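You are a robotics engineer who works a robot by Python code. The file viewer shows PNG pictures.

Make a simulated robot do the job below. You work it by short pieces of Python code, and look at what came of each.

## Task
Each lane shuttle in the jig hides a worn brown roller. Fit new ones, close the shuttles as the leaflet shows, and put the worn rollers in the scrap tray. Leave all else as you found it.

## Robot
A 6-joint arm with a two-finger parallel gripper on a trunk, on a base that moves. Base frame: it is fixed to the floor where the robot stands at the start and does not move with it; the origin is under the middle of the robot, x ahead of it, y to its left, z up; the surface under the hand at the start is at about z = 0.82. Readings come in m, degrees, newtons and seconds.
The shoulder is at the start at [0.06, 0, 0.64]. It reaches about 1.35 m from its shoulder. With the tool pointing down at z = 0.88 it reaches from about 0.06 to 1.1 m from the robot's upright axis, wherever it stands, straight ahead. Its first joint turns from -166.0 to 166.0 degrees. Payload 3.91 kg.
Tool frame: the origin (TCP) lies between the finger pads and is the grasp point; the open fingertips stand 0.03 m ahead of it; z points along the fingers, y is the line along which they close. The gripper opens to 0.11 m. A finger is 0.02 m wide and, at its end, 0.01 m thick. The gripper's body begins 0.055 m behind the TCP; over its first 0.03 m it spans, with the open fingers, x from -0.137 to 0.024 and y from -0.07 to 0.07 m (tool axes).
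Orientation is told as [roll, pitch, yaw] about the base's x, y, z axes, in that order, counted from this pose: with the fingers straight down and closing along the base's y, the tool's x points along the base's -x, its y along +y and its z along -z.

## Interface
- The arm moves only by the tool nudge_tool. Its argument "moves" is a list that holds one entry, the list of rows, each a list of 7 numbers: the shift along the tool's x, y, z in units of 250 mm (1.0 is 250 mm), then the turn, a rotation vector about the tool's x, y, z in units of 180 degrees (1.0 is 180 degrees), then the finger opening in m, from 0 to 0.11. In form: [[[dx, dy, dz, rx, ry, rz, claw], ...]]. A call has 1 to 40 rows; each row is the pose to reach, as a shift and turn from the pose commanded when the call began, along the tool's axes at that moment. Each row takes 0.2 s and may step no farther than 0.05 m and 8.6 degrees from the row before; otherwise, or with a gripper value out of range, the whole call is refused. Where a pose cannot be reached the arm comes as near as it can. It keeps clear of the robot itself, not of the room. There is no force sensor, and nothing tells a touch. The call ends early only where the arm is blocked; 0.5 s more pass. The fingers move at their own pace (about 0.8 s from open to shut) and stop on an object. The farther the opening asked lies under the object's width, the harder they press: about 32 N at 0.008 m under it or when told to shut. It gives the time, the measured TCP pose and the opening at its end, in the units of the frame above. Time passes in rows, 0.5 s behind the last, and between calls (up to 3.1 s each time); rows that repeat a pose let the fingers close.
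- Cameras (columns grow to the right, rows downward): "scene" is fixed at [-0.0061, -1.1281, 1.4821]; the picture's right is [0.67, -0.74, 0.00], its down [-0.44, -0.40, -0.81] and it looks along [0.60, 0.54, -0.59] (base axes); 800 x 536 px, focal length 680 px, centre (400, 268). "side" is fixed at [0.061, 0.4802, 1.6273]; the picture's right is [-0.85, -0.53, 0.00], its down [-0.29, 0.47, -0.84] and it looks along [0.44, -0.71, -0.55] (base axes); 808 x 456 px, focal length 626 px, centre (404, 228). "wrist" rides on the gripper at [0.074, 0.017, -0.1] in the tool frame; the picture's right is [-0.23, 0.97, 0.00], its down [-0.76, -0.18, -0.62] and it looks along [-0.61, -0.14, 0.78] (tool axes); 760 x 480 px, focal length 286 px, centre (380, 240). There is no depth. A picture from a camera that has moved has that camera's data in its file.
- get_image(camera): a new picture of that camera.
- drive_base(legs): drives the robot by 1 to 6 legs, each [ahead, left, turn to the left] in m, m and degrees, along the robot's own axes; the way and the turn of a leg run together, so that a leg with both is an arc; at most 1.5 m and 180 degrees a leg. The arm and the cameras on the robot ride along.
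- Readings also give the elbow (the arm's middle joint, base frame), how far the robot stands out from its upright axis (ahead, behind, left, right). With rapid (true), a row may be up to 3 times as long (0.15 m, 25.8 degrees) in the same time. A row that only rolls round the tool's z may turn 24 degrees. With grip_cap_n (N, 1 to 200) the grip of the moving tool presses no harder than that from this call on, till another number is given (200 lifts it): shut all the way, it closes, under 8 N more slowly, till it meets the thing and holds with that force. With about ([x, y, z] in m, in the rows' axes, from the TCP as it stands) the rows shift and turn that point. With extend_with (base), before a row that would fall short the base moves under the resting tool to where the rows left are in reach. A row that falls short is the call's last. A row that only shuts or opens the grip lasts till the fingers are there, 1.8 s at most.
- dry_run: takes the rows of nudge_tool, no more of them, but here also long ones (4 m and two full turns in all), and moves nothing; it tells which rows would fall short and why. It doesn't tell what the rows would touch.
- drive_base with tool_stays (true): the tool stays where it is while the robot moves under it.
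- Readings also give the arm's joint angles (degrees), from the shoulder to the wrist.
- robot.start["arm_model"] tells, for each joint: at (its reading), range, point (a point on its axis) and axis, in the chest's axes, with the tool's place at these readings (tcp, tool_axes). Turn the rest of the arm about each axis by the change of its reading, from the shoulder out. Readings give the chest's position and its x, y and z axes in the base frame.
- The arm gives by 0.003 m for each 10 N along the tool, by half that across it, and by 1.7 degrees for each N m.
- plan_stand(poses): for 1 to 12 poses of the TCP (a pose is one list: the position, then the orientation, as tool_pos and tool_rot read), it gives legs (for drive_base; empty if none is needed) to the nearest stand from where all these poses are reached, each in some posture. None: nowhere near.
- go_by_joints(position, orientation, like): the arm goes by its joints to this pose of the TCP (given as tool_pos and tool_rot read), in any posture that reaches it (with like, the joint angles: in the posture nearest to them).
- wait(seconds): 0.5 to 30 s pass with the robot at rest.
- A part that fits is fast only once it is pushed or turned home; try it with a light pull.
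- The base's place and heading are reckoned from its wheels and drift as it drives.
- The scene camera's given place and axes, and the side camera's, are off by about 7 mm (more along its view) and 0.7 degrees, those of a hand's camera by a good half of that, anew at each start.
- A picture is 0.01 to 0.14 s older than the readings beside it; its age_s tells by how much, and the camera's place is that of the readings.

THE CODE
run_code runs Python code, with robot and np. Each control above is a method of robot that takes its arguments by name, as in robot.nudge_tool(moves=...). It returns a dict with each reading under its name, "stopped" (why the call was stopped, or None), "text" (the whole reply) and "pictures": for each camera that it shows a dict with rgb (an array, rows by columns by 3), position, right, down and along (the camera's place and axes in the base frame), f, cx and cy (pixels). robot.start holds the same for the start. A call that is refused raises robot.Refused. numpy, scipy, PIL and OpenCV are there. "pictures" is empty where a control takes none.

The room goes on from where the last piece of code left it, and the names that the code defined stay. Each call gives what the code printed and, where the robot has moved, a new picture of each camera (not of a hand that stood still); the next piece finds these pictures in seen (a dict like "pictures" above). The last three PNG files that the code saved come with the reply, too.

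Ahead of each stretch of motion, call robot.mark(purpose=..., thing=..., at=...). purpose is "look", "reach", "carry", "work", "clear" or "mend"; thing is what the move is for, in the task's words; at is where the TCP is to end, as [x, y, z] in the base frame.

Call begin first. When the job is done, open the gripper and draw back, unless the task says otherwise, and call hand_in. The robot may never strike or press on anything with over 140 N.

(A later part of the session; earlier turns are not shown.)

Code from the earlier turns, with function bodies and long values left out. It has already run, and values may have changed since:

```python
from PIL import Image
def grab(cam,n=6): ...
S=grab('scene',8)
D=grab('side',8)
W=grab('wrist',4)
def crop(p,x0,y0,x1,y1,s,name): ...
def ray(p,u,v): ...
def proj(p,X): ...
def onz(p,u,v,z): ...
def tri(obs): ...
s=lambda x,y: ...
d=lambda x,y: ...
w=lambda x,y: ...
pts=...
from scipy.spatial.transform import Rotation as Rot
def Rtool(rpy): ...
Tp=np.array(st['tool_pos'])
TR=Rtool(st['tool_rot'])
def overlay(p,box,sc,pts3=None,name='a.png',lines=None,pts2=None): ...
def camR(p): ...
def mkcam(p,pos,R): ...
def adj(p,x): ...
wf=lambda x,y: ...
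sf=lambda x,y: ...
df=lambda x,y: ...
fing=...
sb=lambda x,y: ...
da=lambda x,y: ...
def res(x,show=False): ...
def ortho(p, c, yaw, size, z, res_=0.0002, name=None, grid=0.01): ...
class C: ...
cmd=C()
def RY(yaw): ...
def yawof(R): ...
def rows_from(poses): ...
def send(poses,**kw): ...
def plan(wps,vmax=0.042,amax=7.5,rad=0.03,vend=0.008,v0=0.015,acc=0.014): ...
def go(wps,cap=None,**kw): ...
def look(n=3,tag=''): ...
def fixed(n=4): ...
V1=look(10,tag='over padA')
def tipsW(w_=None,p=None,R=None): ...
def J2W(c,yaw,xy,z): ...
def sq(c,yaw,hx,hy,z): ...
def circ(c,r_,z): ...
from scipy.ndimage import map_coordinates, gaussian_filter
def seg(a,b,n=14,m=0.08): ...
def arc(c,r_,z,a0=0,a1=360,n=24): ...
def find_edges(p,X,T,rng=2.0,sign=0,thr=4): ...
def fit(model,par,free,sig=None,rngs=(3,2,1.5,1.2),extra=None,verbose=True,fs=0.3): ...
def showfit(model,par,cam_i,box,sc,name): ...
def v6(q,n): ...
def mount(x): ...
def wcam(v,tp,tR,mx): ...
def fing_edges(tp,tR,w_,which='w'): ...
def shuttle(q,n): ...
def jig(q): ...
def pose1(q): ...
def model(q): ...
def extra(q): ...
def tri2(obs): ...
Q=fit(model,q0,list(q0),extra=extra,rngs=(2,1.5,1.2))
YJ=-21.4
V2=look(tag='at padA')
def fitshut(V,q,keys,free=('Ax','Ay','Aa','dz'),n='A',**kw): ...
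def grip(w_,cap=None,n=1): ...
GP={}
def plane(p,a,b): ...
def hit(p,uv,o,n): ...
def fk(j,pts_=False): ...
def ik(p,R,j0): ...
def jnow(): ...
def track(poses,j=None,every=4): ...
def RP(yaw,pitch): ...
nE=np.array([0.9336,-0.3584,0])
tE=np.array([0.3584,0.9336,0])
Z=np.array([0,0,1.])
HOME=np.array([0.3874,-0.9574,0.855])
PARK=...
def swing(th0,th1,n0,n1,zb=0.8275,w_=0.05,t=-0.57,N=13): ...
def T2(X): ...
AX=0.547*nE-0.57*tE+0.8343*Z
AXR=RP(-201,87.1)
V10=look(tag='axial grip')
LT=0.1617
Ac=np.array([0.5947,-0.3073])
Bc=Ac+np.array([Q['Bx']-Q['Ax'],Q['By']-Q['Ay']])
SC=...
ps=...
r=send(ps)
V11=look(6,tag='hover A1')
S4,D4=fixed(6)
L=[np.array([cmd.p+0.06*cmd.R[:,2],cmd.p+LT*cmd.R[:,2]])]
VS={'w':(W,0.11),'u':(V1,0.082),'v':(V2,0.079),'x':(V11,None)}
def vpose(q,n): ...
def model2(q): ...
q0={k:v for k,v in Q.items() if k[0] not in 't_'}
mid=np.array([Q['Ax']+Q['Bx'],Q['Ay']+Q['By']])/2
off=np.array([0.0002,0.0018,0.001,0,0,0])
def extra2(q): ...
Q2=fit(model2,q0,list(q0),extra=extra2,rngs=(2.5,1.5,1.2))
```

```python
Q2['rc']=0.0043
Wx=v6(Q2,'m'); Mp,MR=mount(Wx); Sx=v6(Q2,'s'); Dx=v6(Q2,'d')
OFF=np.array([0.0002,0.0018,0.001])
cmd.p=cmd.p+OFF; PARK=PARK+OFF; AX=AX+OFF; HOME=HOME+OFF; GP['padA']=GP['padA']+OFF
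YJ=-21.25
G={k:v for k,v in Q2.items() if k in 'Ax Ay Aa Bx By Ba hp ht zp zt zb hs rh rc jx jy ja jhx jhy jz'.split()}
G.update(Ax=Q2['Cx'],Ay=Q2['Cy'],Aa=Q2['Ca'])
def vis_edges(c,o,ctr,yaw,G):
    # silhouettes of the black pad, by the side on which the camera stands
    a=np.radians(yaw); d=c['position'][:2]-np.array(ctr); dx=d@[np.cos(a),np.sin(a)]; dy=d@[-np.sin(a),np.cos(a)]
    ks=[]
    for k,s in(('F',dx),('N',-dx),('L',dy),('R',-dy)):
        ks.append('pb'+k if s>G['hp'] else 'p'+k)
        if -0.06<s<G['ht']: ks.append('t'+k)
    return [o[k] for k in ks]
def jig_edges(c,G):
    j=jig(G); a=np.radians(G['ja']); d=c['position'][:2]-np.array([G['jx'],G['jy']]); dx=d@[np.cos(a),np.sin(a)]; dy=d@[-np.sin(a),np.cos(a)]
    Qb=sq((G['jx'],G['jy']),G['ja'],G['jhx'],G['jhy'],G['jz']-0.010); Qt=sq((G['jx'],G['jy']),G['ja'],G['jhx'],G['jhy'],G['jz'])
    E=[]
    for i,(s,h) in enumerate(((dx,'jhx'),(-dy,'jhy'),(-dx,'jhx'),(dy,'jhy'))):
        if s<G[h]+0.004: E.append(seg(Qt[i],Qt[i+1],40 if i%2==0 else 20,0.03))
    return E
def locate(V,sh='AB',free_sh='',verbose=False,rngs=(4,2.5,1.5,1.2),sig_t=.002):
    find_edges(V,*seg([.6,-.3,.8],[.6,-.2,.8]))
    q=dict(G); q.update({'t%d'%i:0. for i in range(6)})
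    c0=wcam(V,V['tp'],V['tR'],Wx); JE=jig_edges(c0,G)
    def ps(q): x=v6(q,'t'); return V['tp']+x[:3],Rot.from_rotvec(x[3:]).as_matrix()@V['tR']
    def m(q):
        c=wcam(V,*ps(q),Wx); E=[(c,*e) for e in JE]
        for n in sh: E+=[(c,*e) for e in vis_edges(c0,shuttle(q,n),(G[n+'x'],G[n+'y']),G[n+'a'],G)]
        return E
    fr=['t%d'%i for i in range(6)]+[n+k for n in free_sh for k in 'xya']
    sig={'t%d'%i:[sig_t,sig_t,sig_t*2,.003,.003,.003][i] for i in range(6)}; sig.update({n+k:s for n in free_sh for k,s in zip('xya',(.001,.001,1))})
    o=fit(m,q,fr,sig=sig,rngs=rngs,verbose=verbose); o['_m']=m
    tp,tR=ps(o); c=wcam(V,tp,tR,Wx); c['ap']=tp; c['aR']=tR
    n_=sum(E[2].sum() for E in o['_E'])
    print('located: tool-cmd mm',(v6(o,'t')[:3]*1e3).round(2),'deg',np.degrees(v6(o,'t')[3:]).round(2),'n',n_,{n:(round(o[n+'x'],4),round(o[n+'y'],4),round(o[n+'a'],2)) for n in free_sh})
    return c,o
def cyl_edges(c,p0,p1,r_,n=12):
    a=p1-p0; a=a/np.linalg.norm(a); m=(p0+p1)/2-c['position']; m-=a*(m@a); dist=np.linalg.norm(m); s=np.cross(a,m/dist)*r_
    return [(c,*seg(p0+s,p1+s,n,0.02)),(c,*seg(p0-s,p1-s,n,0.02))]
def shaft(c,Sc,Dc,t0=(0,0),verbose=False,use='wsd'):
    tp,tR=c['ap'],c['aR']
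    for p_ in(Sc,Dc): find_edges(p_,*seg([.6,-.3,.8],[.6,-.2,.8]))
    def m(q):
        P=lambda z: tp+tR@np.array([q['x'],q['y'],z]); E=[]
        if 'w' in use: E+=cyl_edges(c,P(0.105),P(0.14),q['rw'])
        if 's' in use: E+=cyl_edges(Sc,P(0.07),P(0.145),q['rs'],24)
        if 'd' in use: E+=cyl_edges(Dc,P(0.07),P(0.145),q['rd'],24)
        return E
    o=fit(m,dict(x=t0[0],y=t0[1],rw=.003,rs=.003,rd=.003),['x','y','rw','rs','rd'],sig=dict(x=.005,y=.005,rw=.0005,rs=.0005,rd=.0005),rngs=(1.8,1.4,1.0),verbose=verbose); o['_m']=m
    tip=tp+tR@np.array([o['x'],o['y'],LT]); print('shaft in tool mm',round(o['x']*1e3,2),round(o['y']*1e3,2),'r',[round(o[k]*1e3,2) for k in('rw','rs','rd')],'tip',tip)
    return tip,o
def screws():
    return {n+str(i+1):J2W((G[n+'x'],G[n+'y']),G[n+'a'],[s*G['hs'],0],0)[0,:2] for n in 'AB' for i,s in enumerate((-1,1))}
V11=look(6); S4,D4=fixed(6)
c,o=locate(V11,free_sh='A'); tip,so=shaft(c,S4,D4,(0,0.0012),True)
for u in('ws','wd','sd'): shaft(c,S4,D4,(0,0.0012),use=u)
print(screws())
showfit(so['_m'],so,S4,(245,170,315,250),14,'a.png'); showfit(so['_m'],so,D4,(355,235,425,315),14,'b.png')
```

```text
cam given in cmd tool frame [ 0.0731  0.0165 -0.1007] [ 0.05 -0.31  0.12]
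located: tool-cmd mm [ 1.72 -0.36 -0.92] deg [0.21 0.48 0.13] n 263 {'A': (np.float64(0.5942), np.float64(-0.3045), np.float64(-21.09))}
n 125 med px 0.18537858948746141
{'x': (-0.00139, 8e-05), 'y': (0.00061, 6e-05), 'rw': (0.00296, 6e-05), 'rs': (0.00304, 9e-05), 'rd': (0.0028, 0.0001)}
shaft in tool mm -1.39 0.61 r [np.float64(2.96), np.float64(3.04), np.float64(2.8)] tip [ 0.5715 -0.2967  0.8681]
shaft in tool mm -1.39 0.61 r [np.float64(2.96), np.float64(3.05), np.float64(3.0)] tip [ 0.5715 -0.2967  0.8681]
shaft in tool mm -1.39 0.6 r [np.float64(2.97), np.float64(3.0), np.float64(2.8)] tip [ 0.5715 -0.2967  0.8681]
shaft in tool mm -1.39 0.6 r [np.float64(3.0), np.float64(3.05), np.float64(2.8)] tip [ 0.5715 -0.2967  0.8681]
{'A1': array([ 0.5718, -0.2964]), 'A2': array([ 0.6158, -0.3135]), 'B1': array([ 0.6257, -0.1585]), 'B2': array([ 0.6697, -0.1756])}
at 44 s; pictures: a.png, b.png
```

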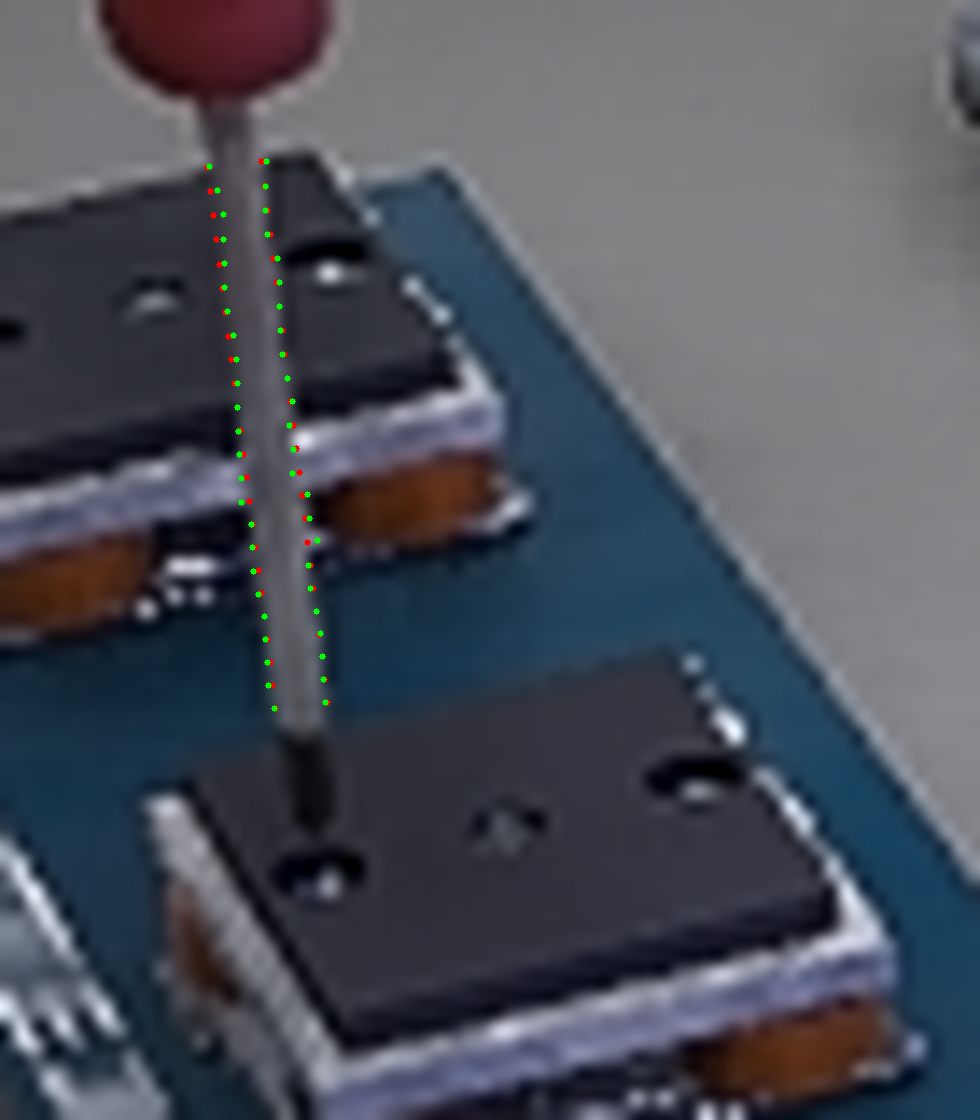

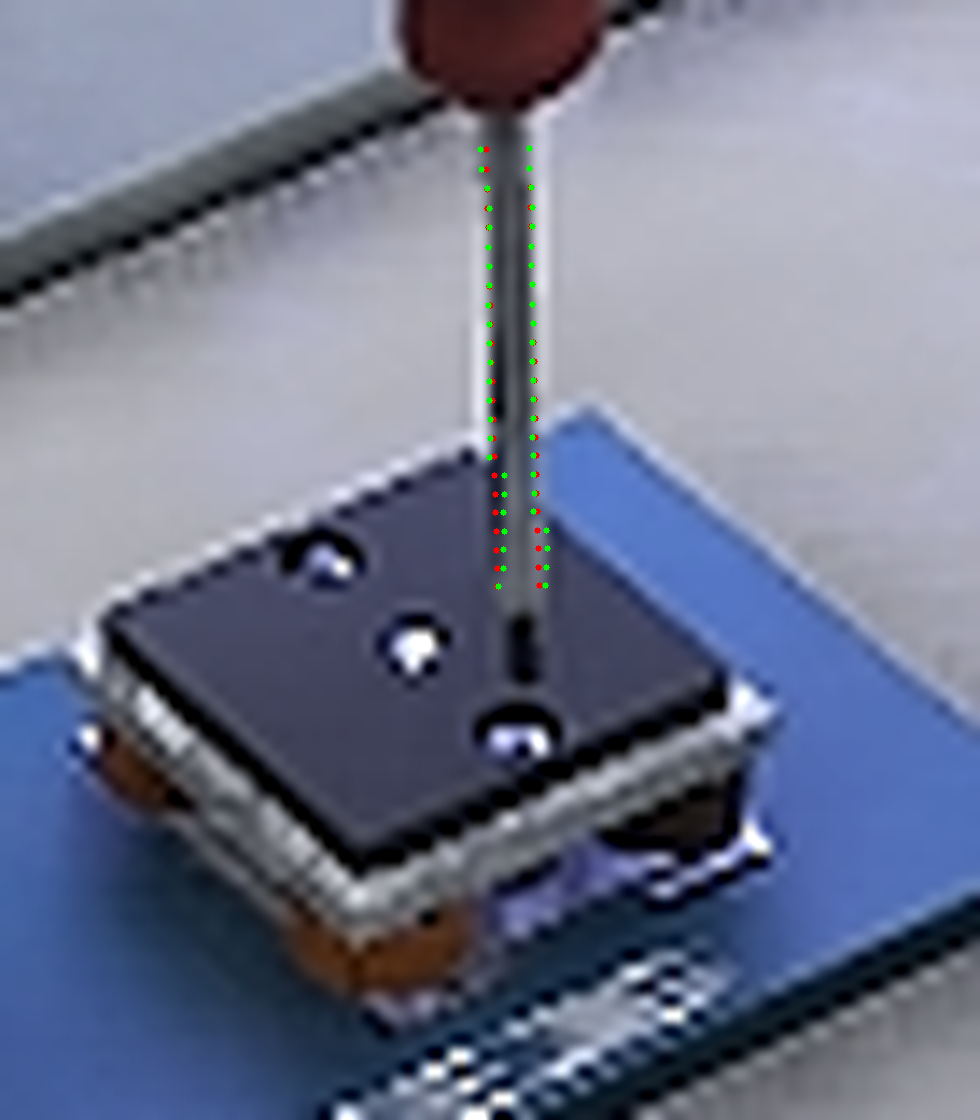

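```python
def locate(V,sh='AB',free_sh='',verbose=False,rngs=(4,2.5,1.5,1.2),sig_t=.002,sig_r=.0006):
    find_edges(V,*seg([.6,-.3,.8],[.6,-.2,.8]))
    q=dict(G); q.update({'t%d'%i:0. for i in range(6)})
    c0=wcam(V,V['tp'],V['tR'],Wx); JE=jig_edges(c0,G)
    def ps(q): x=v6(q,'t'); return V['tp']+x[:3],Rot.from_rotvec(x[3:]).as_matrix()@V['tR']
    def m(q):
        c=wcam(V,*ps(q),Wx); E=[(c,*e) for e in JE]
        for n in sh: E+=[(c,*e) for e in vis_edges(c0,shuttle(q,n),(G[n+'x'],G[n+'y']),G[n+'a'],G)]
        return E
    fr=['t%d'%i for i in range(6)]+[n+k for n in free_sh for k in 'xya']
    sig={'t%d'%i:[sig_t,sig_t,sig_t*2,sig_r,sig_r,.005][i] for i in range(6)}; sig.update({n+k:s for n in free_sh for k,s in zip('xya',(.001,.001,1))})
    o=fit(m,q,fr,sig=sig,rngs=rngs,verbose=verbose); o['_m']=m
    tp,tR=ps(o); c=wcam(V,tp,tR,Wx); c['ap']=tp; c['aR']=tR
    n_=sum(E[2].sum() for E in o['_E'])
    print('located: tool-cmd mm',(v6(o,'t')[:3]*1e3).round(2),'deg',np.degrees(v6(o,'t')[3:]).round(2),'n',n_,{n:np.round([o[n+'x'],o[n+'y'],o[n+'a']],4).tolist() for n in free_sh})
    return c,o
c,o=locate(V11,free_sh='A'); tip,so=shaft(c,S4,D4,(0,0.0012))
def tipview(V,S_,D_,P,name,sw=14):
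    ims=[]
    for p,h,sc in((V,20,12),(S_,15,16),(D_,15,16)):
        u,v=np.round(proj(p,P)).astype(int)
        ims.append(np.array(Image.fromarray(p['rgb'][max(v-h,0):v+h,u-h:u+h]).resize((480,480),Image.LANCZOS)))
    im=np.hstack(ims); im=(255*(im/255.)**0.7).astype(np.uint8)
    if name: Image.fromarray(im).save(name)
    return im
PA1=np.array([0.5733,-0.2962])
robot.mark(purpose='work',thing='front screw of the right shuttle, unscrew',at=[*PA1,0.856+LT])
r=go([([*PA1,0.863+LT],None,None,0.004),([*PA1,0.856+LT],None,None,0.003)],v0=0.003,vend=0.002)
V12=look(4); S5,D5=fixed()
c,o=locate(V12,free_sh='A'); tip,so=shaft(c,S5,D5,(0,0.0012))
Image.fromarray(np.vstack([tipview(V11,S4,D4,[*PA1,0.862],None),tipview(V12,S5,D5,[*PA1,0.862],None)])).save('a.png')
```

```text
located: tool-cmd mm [ 0.92  0.13 -0.84] deg [0.06 0.26 0.1 ] n 264 {'A': [0.5941, -0.3045, -21.1145]}
shaft in tool mm -0.94 0.74 r [np.float64(2.93), np.float64(3.09), np.float64(2.78)] tip [ 0.5717 -0.2969  0.8682]
t 45.5 cmd [ 0.5733 -0.2962  1.0177] [  0.   0. 162.] err mm [-0.7 -1.   2. ] rot [-0.2, -0.2, 162.0] w 0.0328 stopped None
cam given in cmd tool frame [ 0.0732  0.0172 -0.1023] [ 0.23 -0.3   0.04]
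located: tool-cmd mm [ 0.42 -0.09  1.45] deg [0.17 0.07 0.13] n 271 {'A': [0.5941, -0.3049, -21.0341]}
shaft in tool mm -1.06 0.61 r [np.float64(2.96), np.float64(3.09), np.float64(2.9)] tip [ 0.5723 -0.2961  0.8575]
at 45 s; pictures: scene, wrist, side, a.png
```

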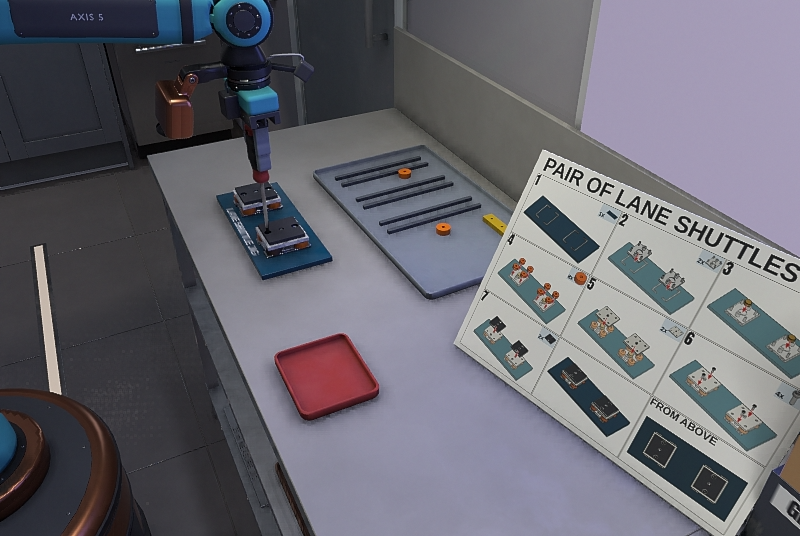

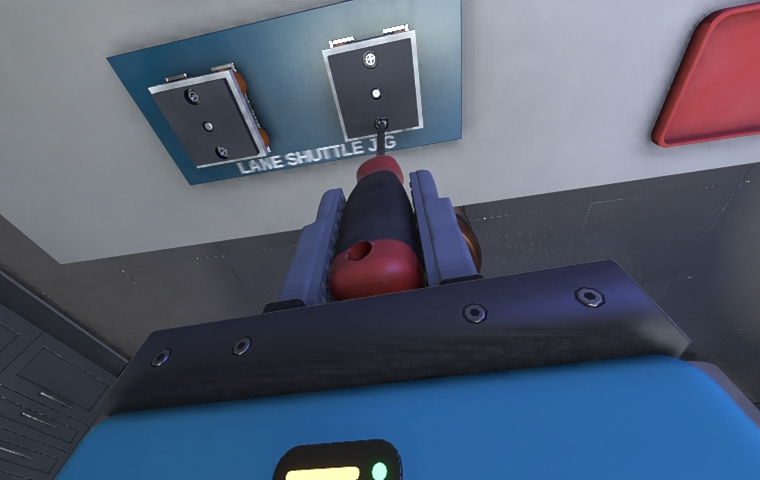

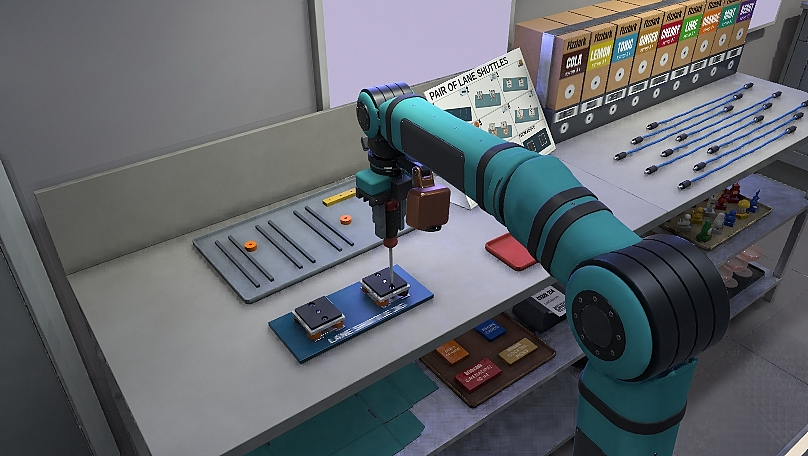

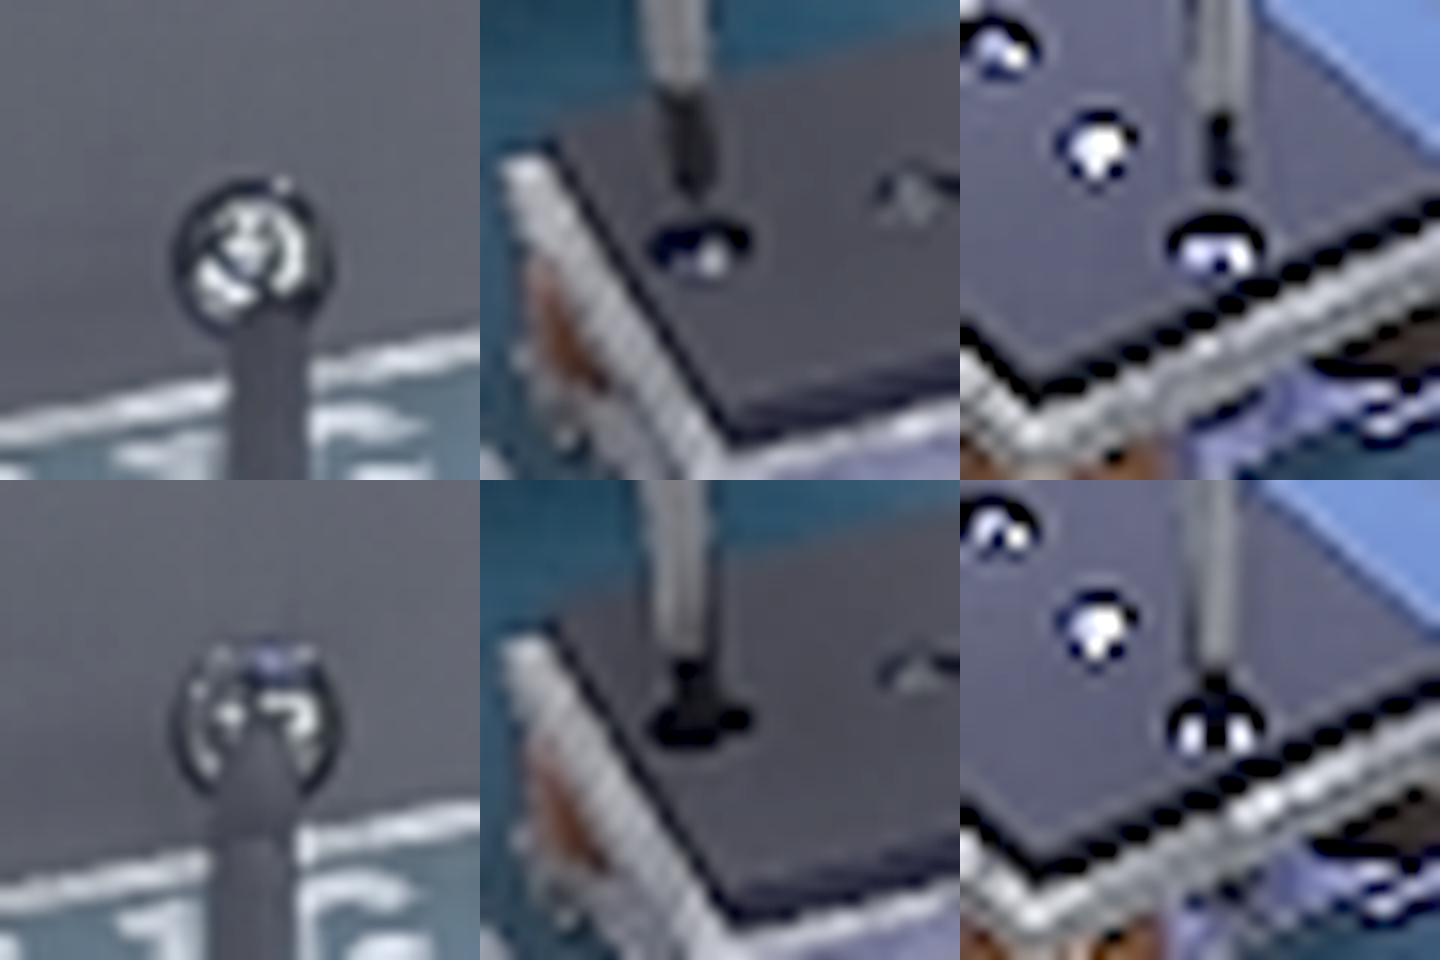

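```python
ECC=np.array([-0.0008,0.0005,LT])
def tpose(xy,z,yaw): R=RY(yaw); return (np.array([xy[0],xy[1],z])-R@ECC,R,0.0)
TA1=(cmd.p+cmd.R@ECC)[:2]; print(TA1)
YAW=-198
ys=[-190,-176,-156,-134,-112,-90,-68,-46,-30]
ps=[tpose(TA1,0.856,y) for y in ys]
print(robot.dry_run(moves=[rows_from(ps)])['text'])
r=send(ps); YAW=ys[-1]
V13=look(4); S6,D6=fixed()
c,o=locate(V13,free_sh='A'); tip,so=shaft(c,S6,D6,(-0.001,0.0006))
tipview(V13,S6,D6,[*TA1,0.862],'a.png')
```

```text
[ 0.5724 -0.2964]
every row is in reach
t 47.8 cmd [ 0.5714 -0.2965  1.0177] [  0.   0. -30.] err mm [-1.1 -1.5  1.3] rot [0.0, 0.2, -30.2] w 0.0328 stopped None
cam given in cmd tool frame [ 0.0749  0.0152 -0.1016] [0.07 0.17 0.27]
located: tool-cmd mm [-1.27 -0.05  0.6 ] deg [ 0.09 -0.01 -0.22] n 175 {'A': [0.594, -0.3047, -20.9612]}
shaft in tool mm -1.05 0.47 r [np.float64(2.75), np.float64(3.09), np.float64(2.34)] tip [ 0.5713 -0.2964  0.8566]
at 48 s; pictures: scene, wrist, side, a.png
```

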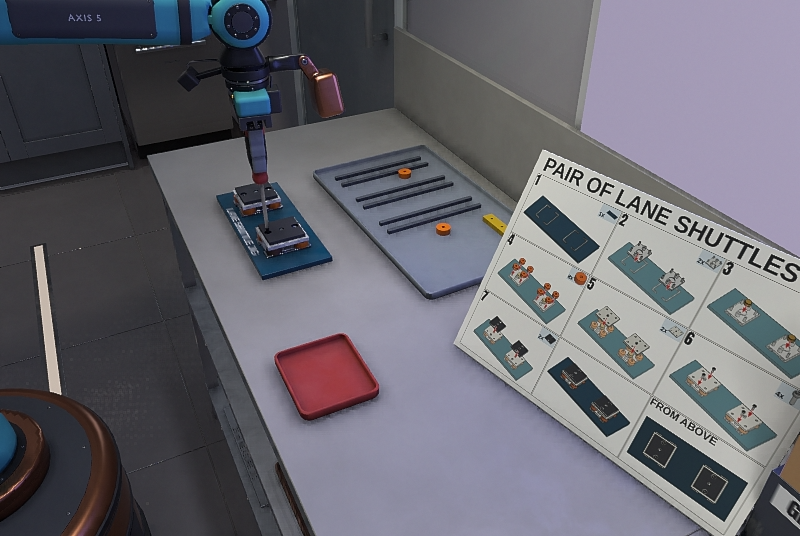

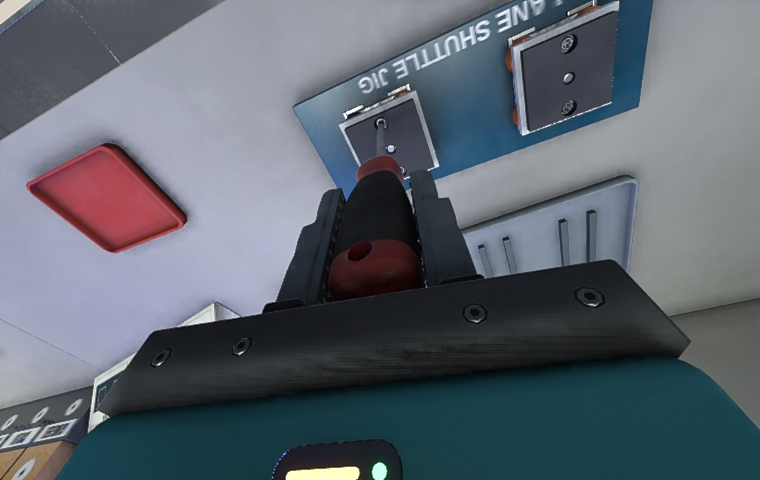

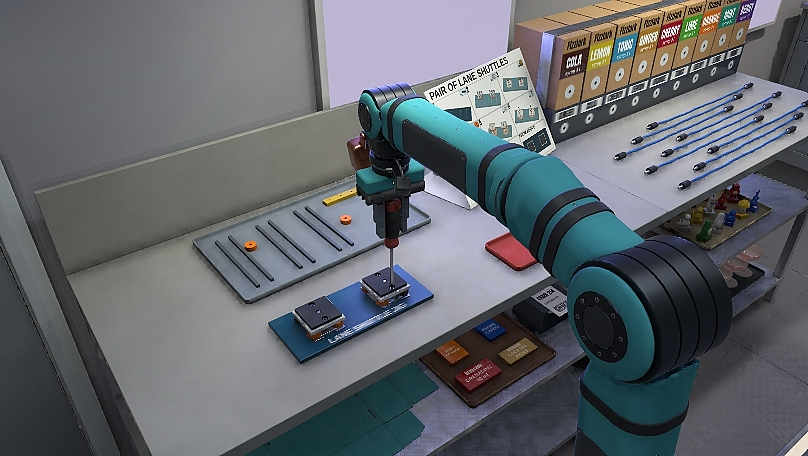

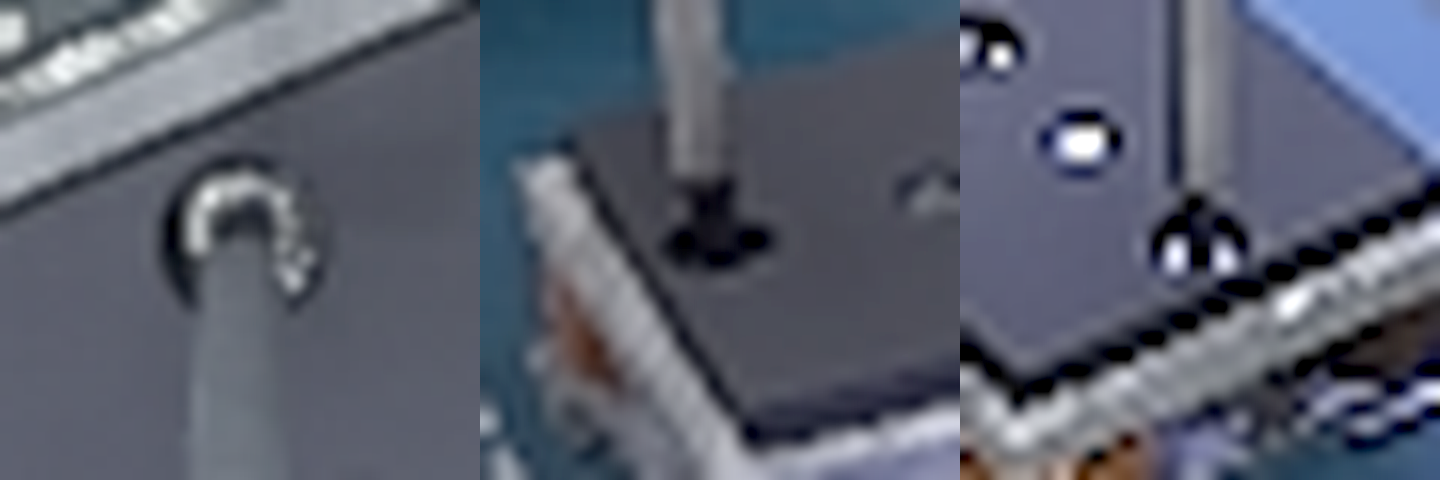

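```python
def collar(p,xy,z0):
    # height of the red collar's lower outline, by redness along the shaft's line
    zs=np.arange(z0-0.012,z0+0.012,0.0001); img=p['rgb'].astype(np.float32); red=img[...,0]-img[...,1]
    out=[]
    for dx in(-1.5,-0.75,0,0.75,1.5):
        q=proj(p,np.c_[np.full(len(zs),xy[0]),np.full(len(zs),xy[1]),zs])-0.5
        out.append(map_coordinates(red,[q[:,1],q[:,0]+dx],order=1))
    pr=np.mean(out,0); lo=pr[:30].mean(); hi=pr[-50:].mean()
    k=np.argmax(pr>(lo+hi)/2); return zs[k]
def zt(S_,D_,xy,ztip):
    a=collar(S_,xy,ztip+0.093); b=collar(D_,xy,ztip+0.093); return np.round([a,b],4)
print(zt(S4,D4,TA1,.868),zt(S5,D5,TA1,.857),zt(S6,D6,TA1,.857))
ys=[-14,8,30,52,74,96,118,132,138]
ps=[tpose(TA1,0.856,y) for y in ys]
print(robot.dry_run(moves=[rows_from(ps)])['text'])
r=send(ps); YAW=ys[-1]
V14=look(4); S7,D7=fixed()
c,o=locate(V14,free_sh='A'); tip,so=shaft(c,S7,D7,(-0.001,0.0006))
print(zt(S7,D7,TA1,.857), r['joint angles'])
tipview(V14,S7,D7,[*TA1,0.862],'a.png')
```

```text
[0.9664 0.9651] [0.9557 0.9543] [0.9541 0.9524]
every row is in reach
t 50.0 cmd [ 0.5733 -0.2966  1.0177] [  0.   0. 138.] err mm [-0.7 -1.   1.8] rot [-0.3, -0.2, 138.1] w 0.0328 stopped None
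cam given in cmd tool frame [ 0.0732  0.017  -0.1028] [ 0.28 -0.28 -0.02]
located: tool-cmd mm [ 0.14 -1.48  0.9 ] deg [0.42 0.03 0.12] n 254 {'A': [0.594, -0.3052, -20.9578]}
shaft in tool mm -1.31 0.5 r [np.float64(2.97), np.float64(3.1), np.float64(2.81)] tip [ 0.5721 -0.2964  0.8569]
[0.9547 0.954 ] [30.2, -0.5, 0.0, 96.0, 0.3, 84.5, -168.3]
at 50 s; pictures: scene, wrist, side, a.png
```

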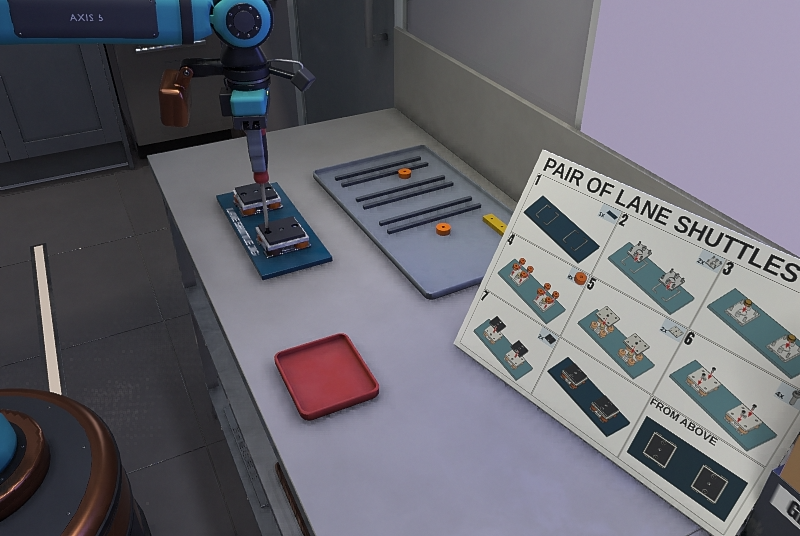

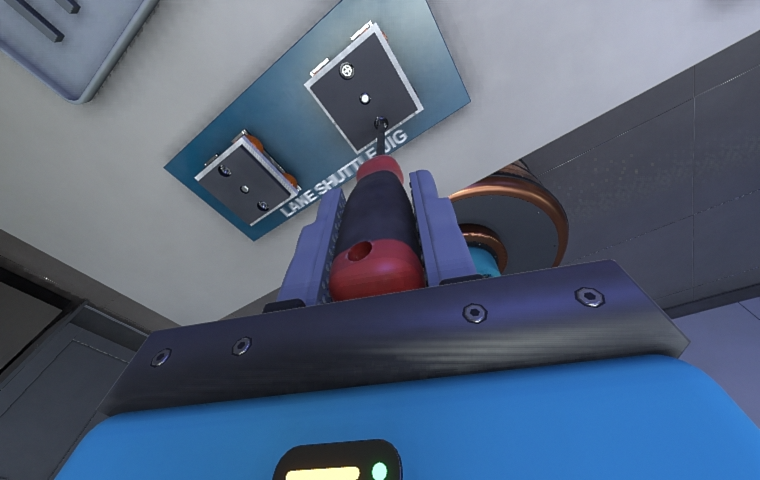

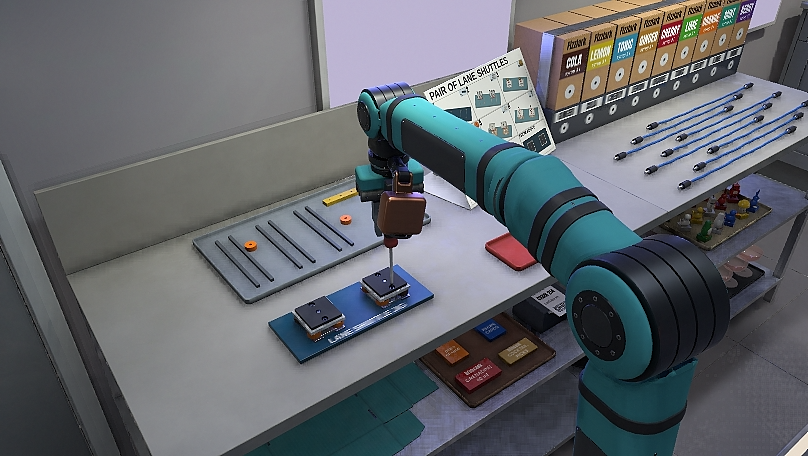

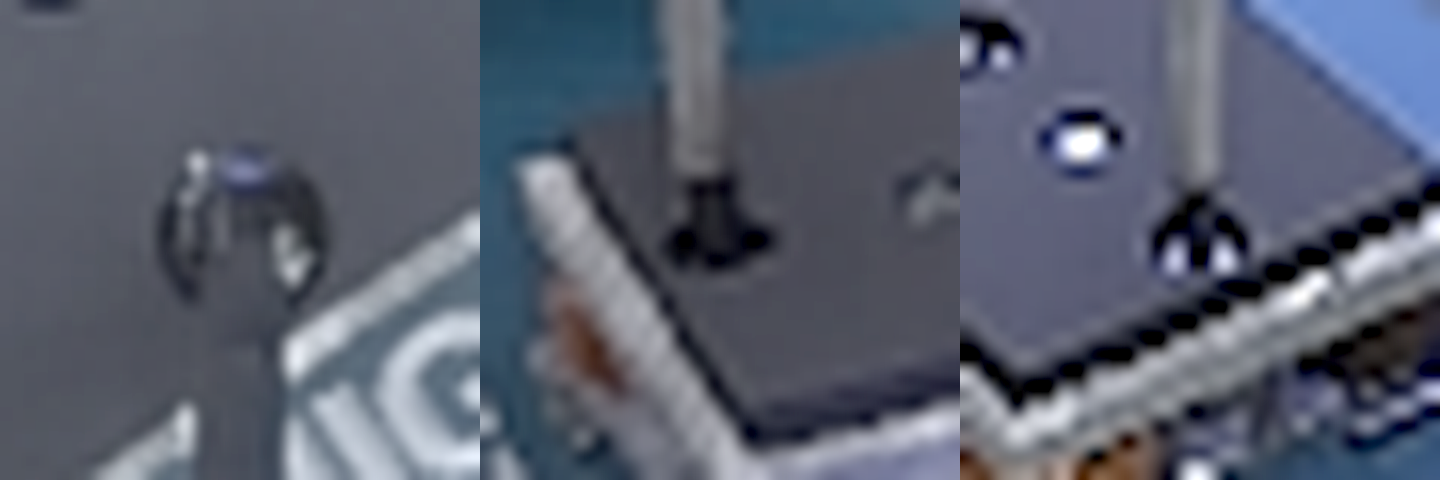

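```python
ps=[tpose(TA1,0.860,138),tpose(TA1,0.866,138)]+[tpose(TA1,0.869,y) for y in np.linspace(138,-198,16)[1:]]
r=send(ps); YAW=-198
V15=look(8); S8,D8=fixed(8)
c,o=locate(V15,free_sh='A'); tip,so=shaft(c,S8,D8,(-0.001,0.0006))
print(zt(S8,D8,TA1,.868))
Image.fromarray(np.vstack([tipview(V11,S4,D4,[*TA1,0.862],None),tipview(V15,S8,D8,[*TA1,0.862],None)])).save('a.png')
```

```text
Traceback (most recent call last):
  File "code32", line 3, in <module>
    r=send(ps); YAW=-198
  File "code9", line 17, in send
    r=robot.nudge_tool(moves=[rows_from(ch)],**kw)
Refused: row 3 steps farther than a row can; nothing moved
at 50 s; pictures: scene, wrist, side
```

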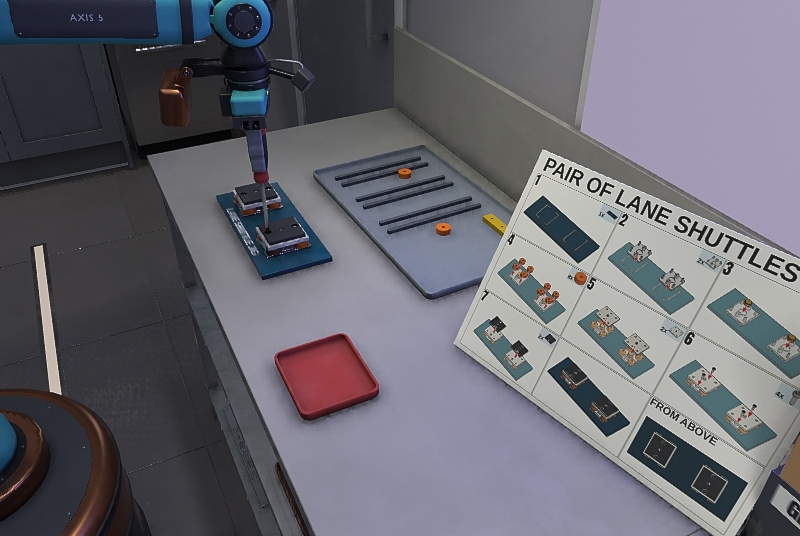

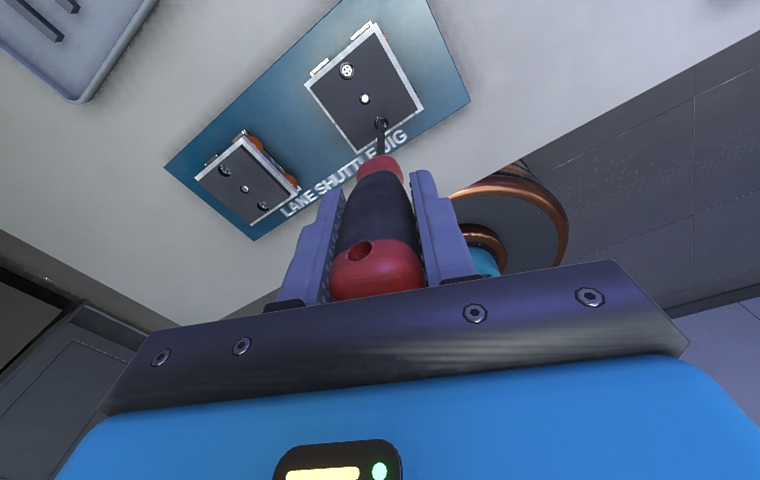

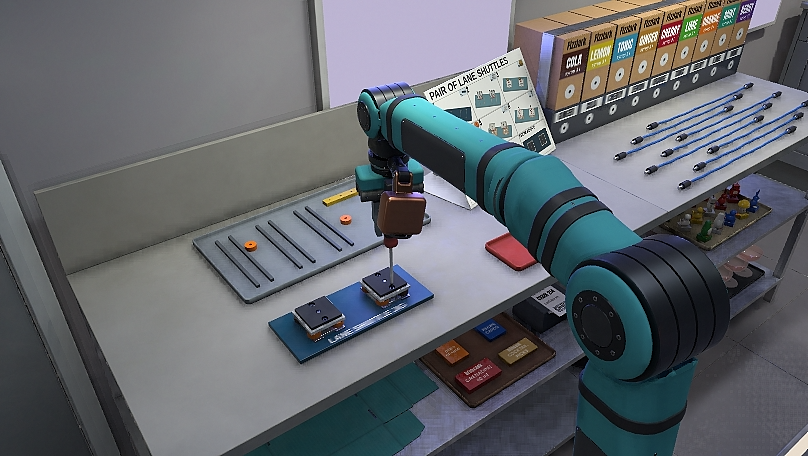

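```python
ps=[tpose(TA1,0.861,138),tpose(TA1,0.869,136)]+[tpose(TA1,0.869,y) for y in np.linspace(136,-198,16)[1:]]
r=send(ps); YAW=-198
V15=look(8); S8,D8=fixed(8)
c,o=locate(V15,free_sh='A'); tip,so=shaft(c,S8,D8,(-0.001,0.0006))
print(zt(S8,D8,TA1,.868))
Image.fromarray(np.vstack([tipview(V11,S4,D4,[*TA1,0.862],None),tipview(V15,S8,D8,[*TA1,0.862],None)])).save('a.png')
```

```text
t 54.0 cmd [ 0.5733 -0.2962  1.0307] [  0.   0. 162.] err mm [-0.5 -1.   0.1] rot [0.0, -0.3, 162.0] w 0.0328 stopped None
cam given in cmd tool frame [ 0.0752  0.0179 -0.1   ] [ 0.13 -0.22  0.04]
located: tool-cmd mm [ 0.67 -0.83 -1.12] deg [0.07 0.21 0.13] n 265 {'A': [0.5943, -0.3048, -20.8806]}
shaft in tool mm -1.09 0.6 r [np.float64(2.98), np.float64(2.95), np.float64(2.71)] tip [ 0.5722 -0.2971  0.8679]
[0.9664 0.9651]
at 54 s; pictures: scene, wrist, side, a.png
```

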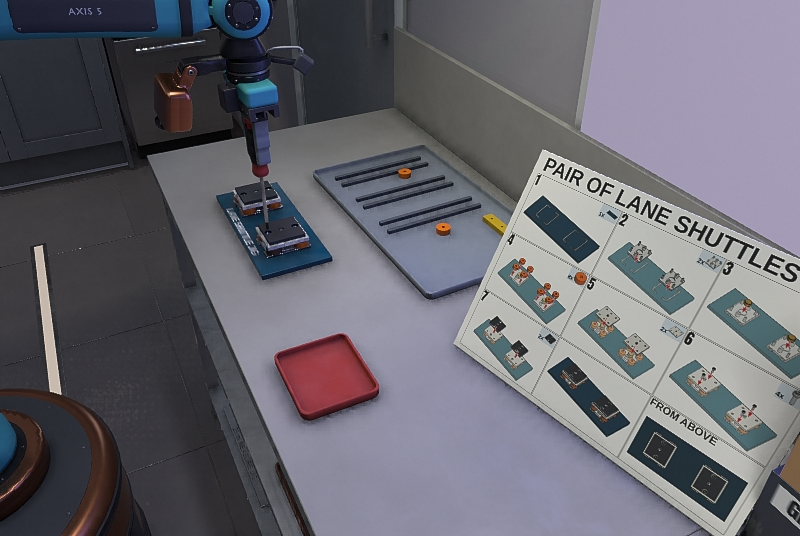

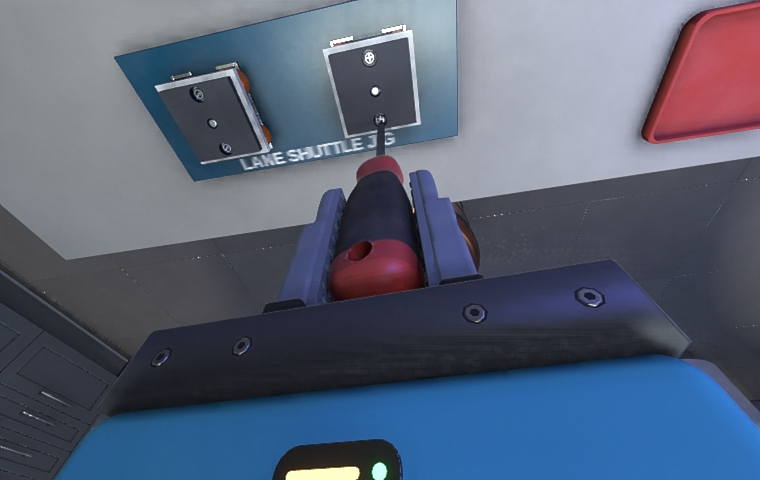

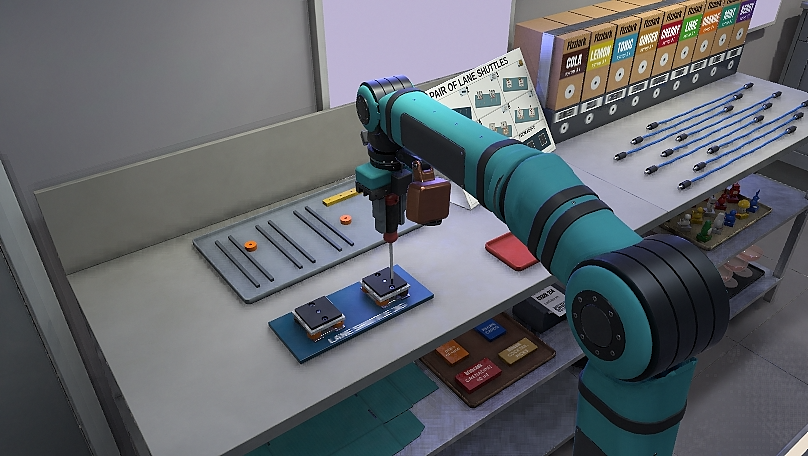

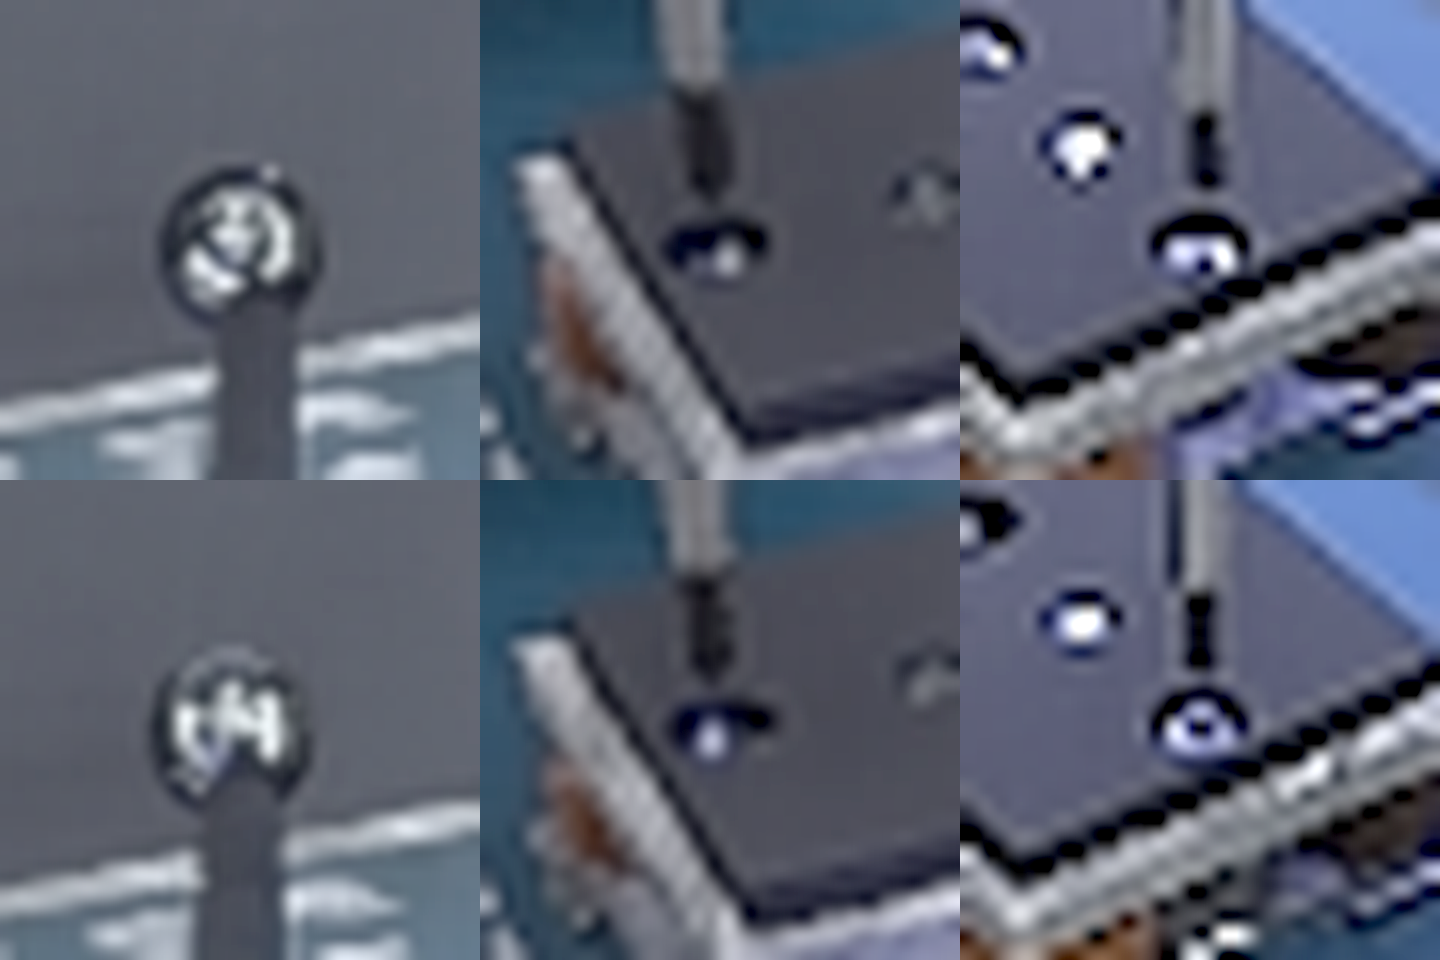

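```python
def turn(xy,z,y0,y1,step=23.0):
    n=int(np.ceil((abs(y1-y0)-20)/step)); s=np.sign(y1-y0)
    ys=[y0+s*10]+list(np.linspace(y0+s*10,y1-s*10,n+1)[1:])+[y1]
    return [tpose(xy,z,y) for y in ys]
def rewind(xy,z,y0,y1):
    n=int(np.ceil(abs(y1-y0)/23.3)); return [tpose(xy,z,y) for y in np.linspace(y0,y1,n+1)[1:]]
def measure(xy,ztip,sh='A',name=None,n=3):
    V=look(n); S_,D_=fixed(n)
    c,o=locate(V,free_sh=sh); z=zt(S_,D_,xy,ztip)
    print('   tip z: wrist %.4f'%((c['ap']+c['aR']@ECC)[2]),'collar',(z-[0.0983,0.0970]).round(4),'cmd %.4f'%((cmd.p+cmd.R@ECC)[2]))
    return V,S_,D_,c,o,float(np.mean([z[0]-0.0983,z[1]-0.0970]))
ims=[]
ps=[tpose(TA1,0.862,-198),tpose(TA1,0.8568,-198)]+turn(TA1,0.8565,-198,138)
r=send(ps); V,S_,D_,c,o,z=measure(TA1,0.857); ims.append(tipview(V,S_,D_,[*TA1,0.862],None))
zc=z-0.0005
ps=[tpose(TA1,zc+0.005,138),tpose(TA1,zc+0.009,136)]+rewind(TA1,zc+0.009,136,-142)+[tpose(TA1,zc+0.004,-142),tpose(TA1,zc,-142)]+turn(TA1,zc,-142,138)
r=send(ps); V,S_,D_,c,o,z=measure(TA1,z); ims.append(tipview(V,S_,D_,[*TA1,0.862],None))
Image.fromarray(np.vstack(ims)).save('a.png')
```

```text
t 58.2 cmd [ 0.5733 -0.2966  1.0182] [  0.   0. 138.] err mm [ 0.3 -1.8  2.9] rot [-0.1, -0.2, 138.1] w 0.0328 stopped None
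cam given in cmd tool frame [ 0.0732  0.0183 -0.101 ] [ 0.23 -0.33 -0.22]
located: tool-cmd mm [-0.03 -1.4   0.92] deg [0.45 0.02 0.1 ] n 254 {'A': [0.594, -0.3052, -20.899]}
   tip z: wrist 0.8574 collar [0.857  0.8571] cmd 0.8565
t 64.7 cmd [ 0.5733 -0.2966  1.0183] [  0.   0. 138.] err mm [-1.6 -1.5  3. ] rot [-0.3, 0.2, 138.1] w 0.0328 stopped None
cam given in cmd tool frame [ 0.0731  0.0187 -0.102 ] [ 0.29  0.13 -0.12]
located: tool-cmd mm [ 0.21 -1.78  1.54] deg [ 0.36 -0.    0.09] n 253 {'A': [0.5944, -0.3055, -20.7215]}
   tip z: wrist 0.8581 collar [0.8572 0.8578] cmd 0.8566
at 65 s; pictures: scene, wrist, side, a.png
```

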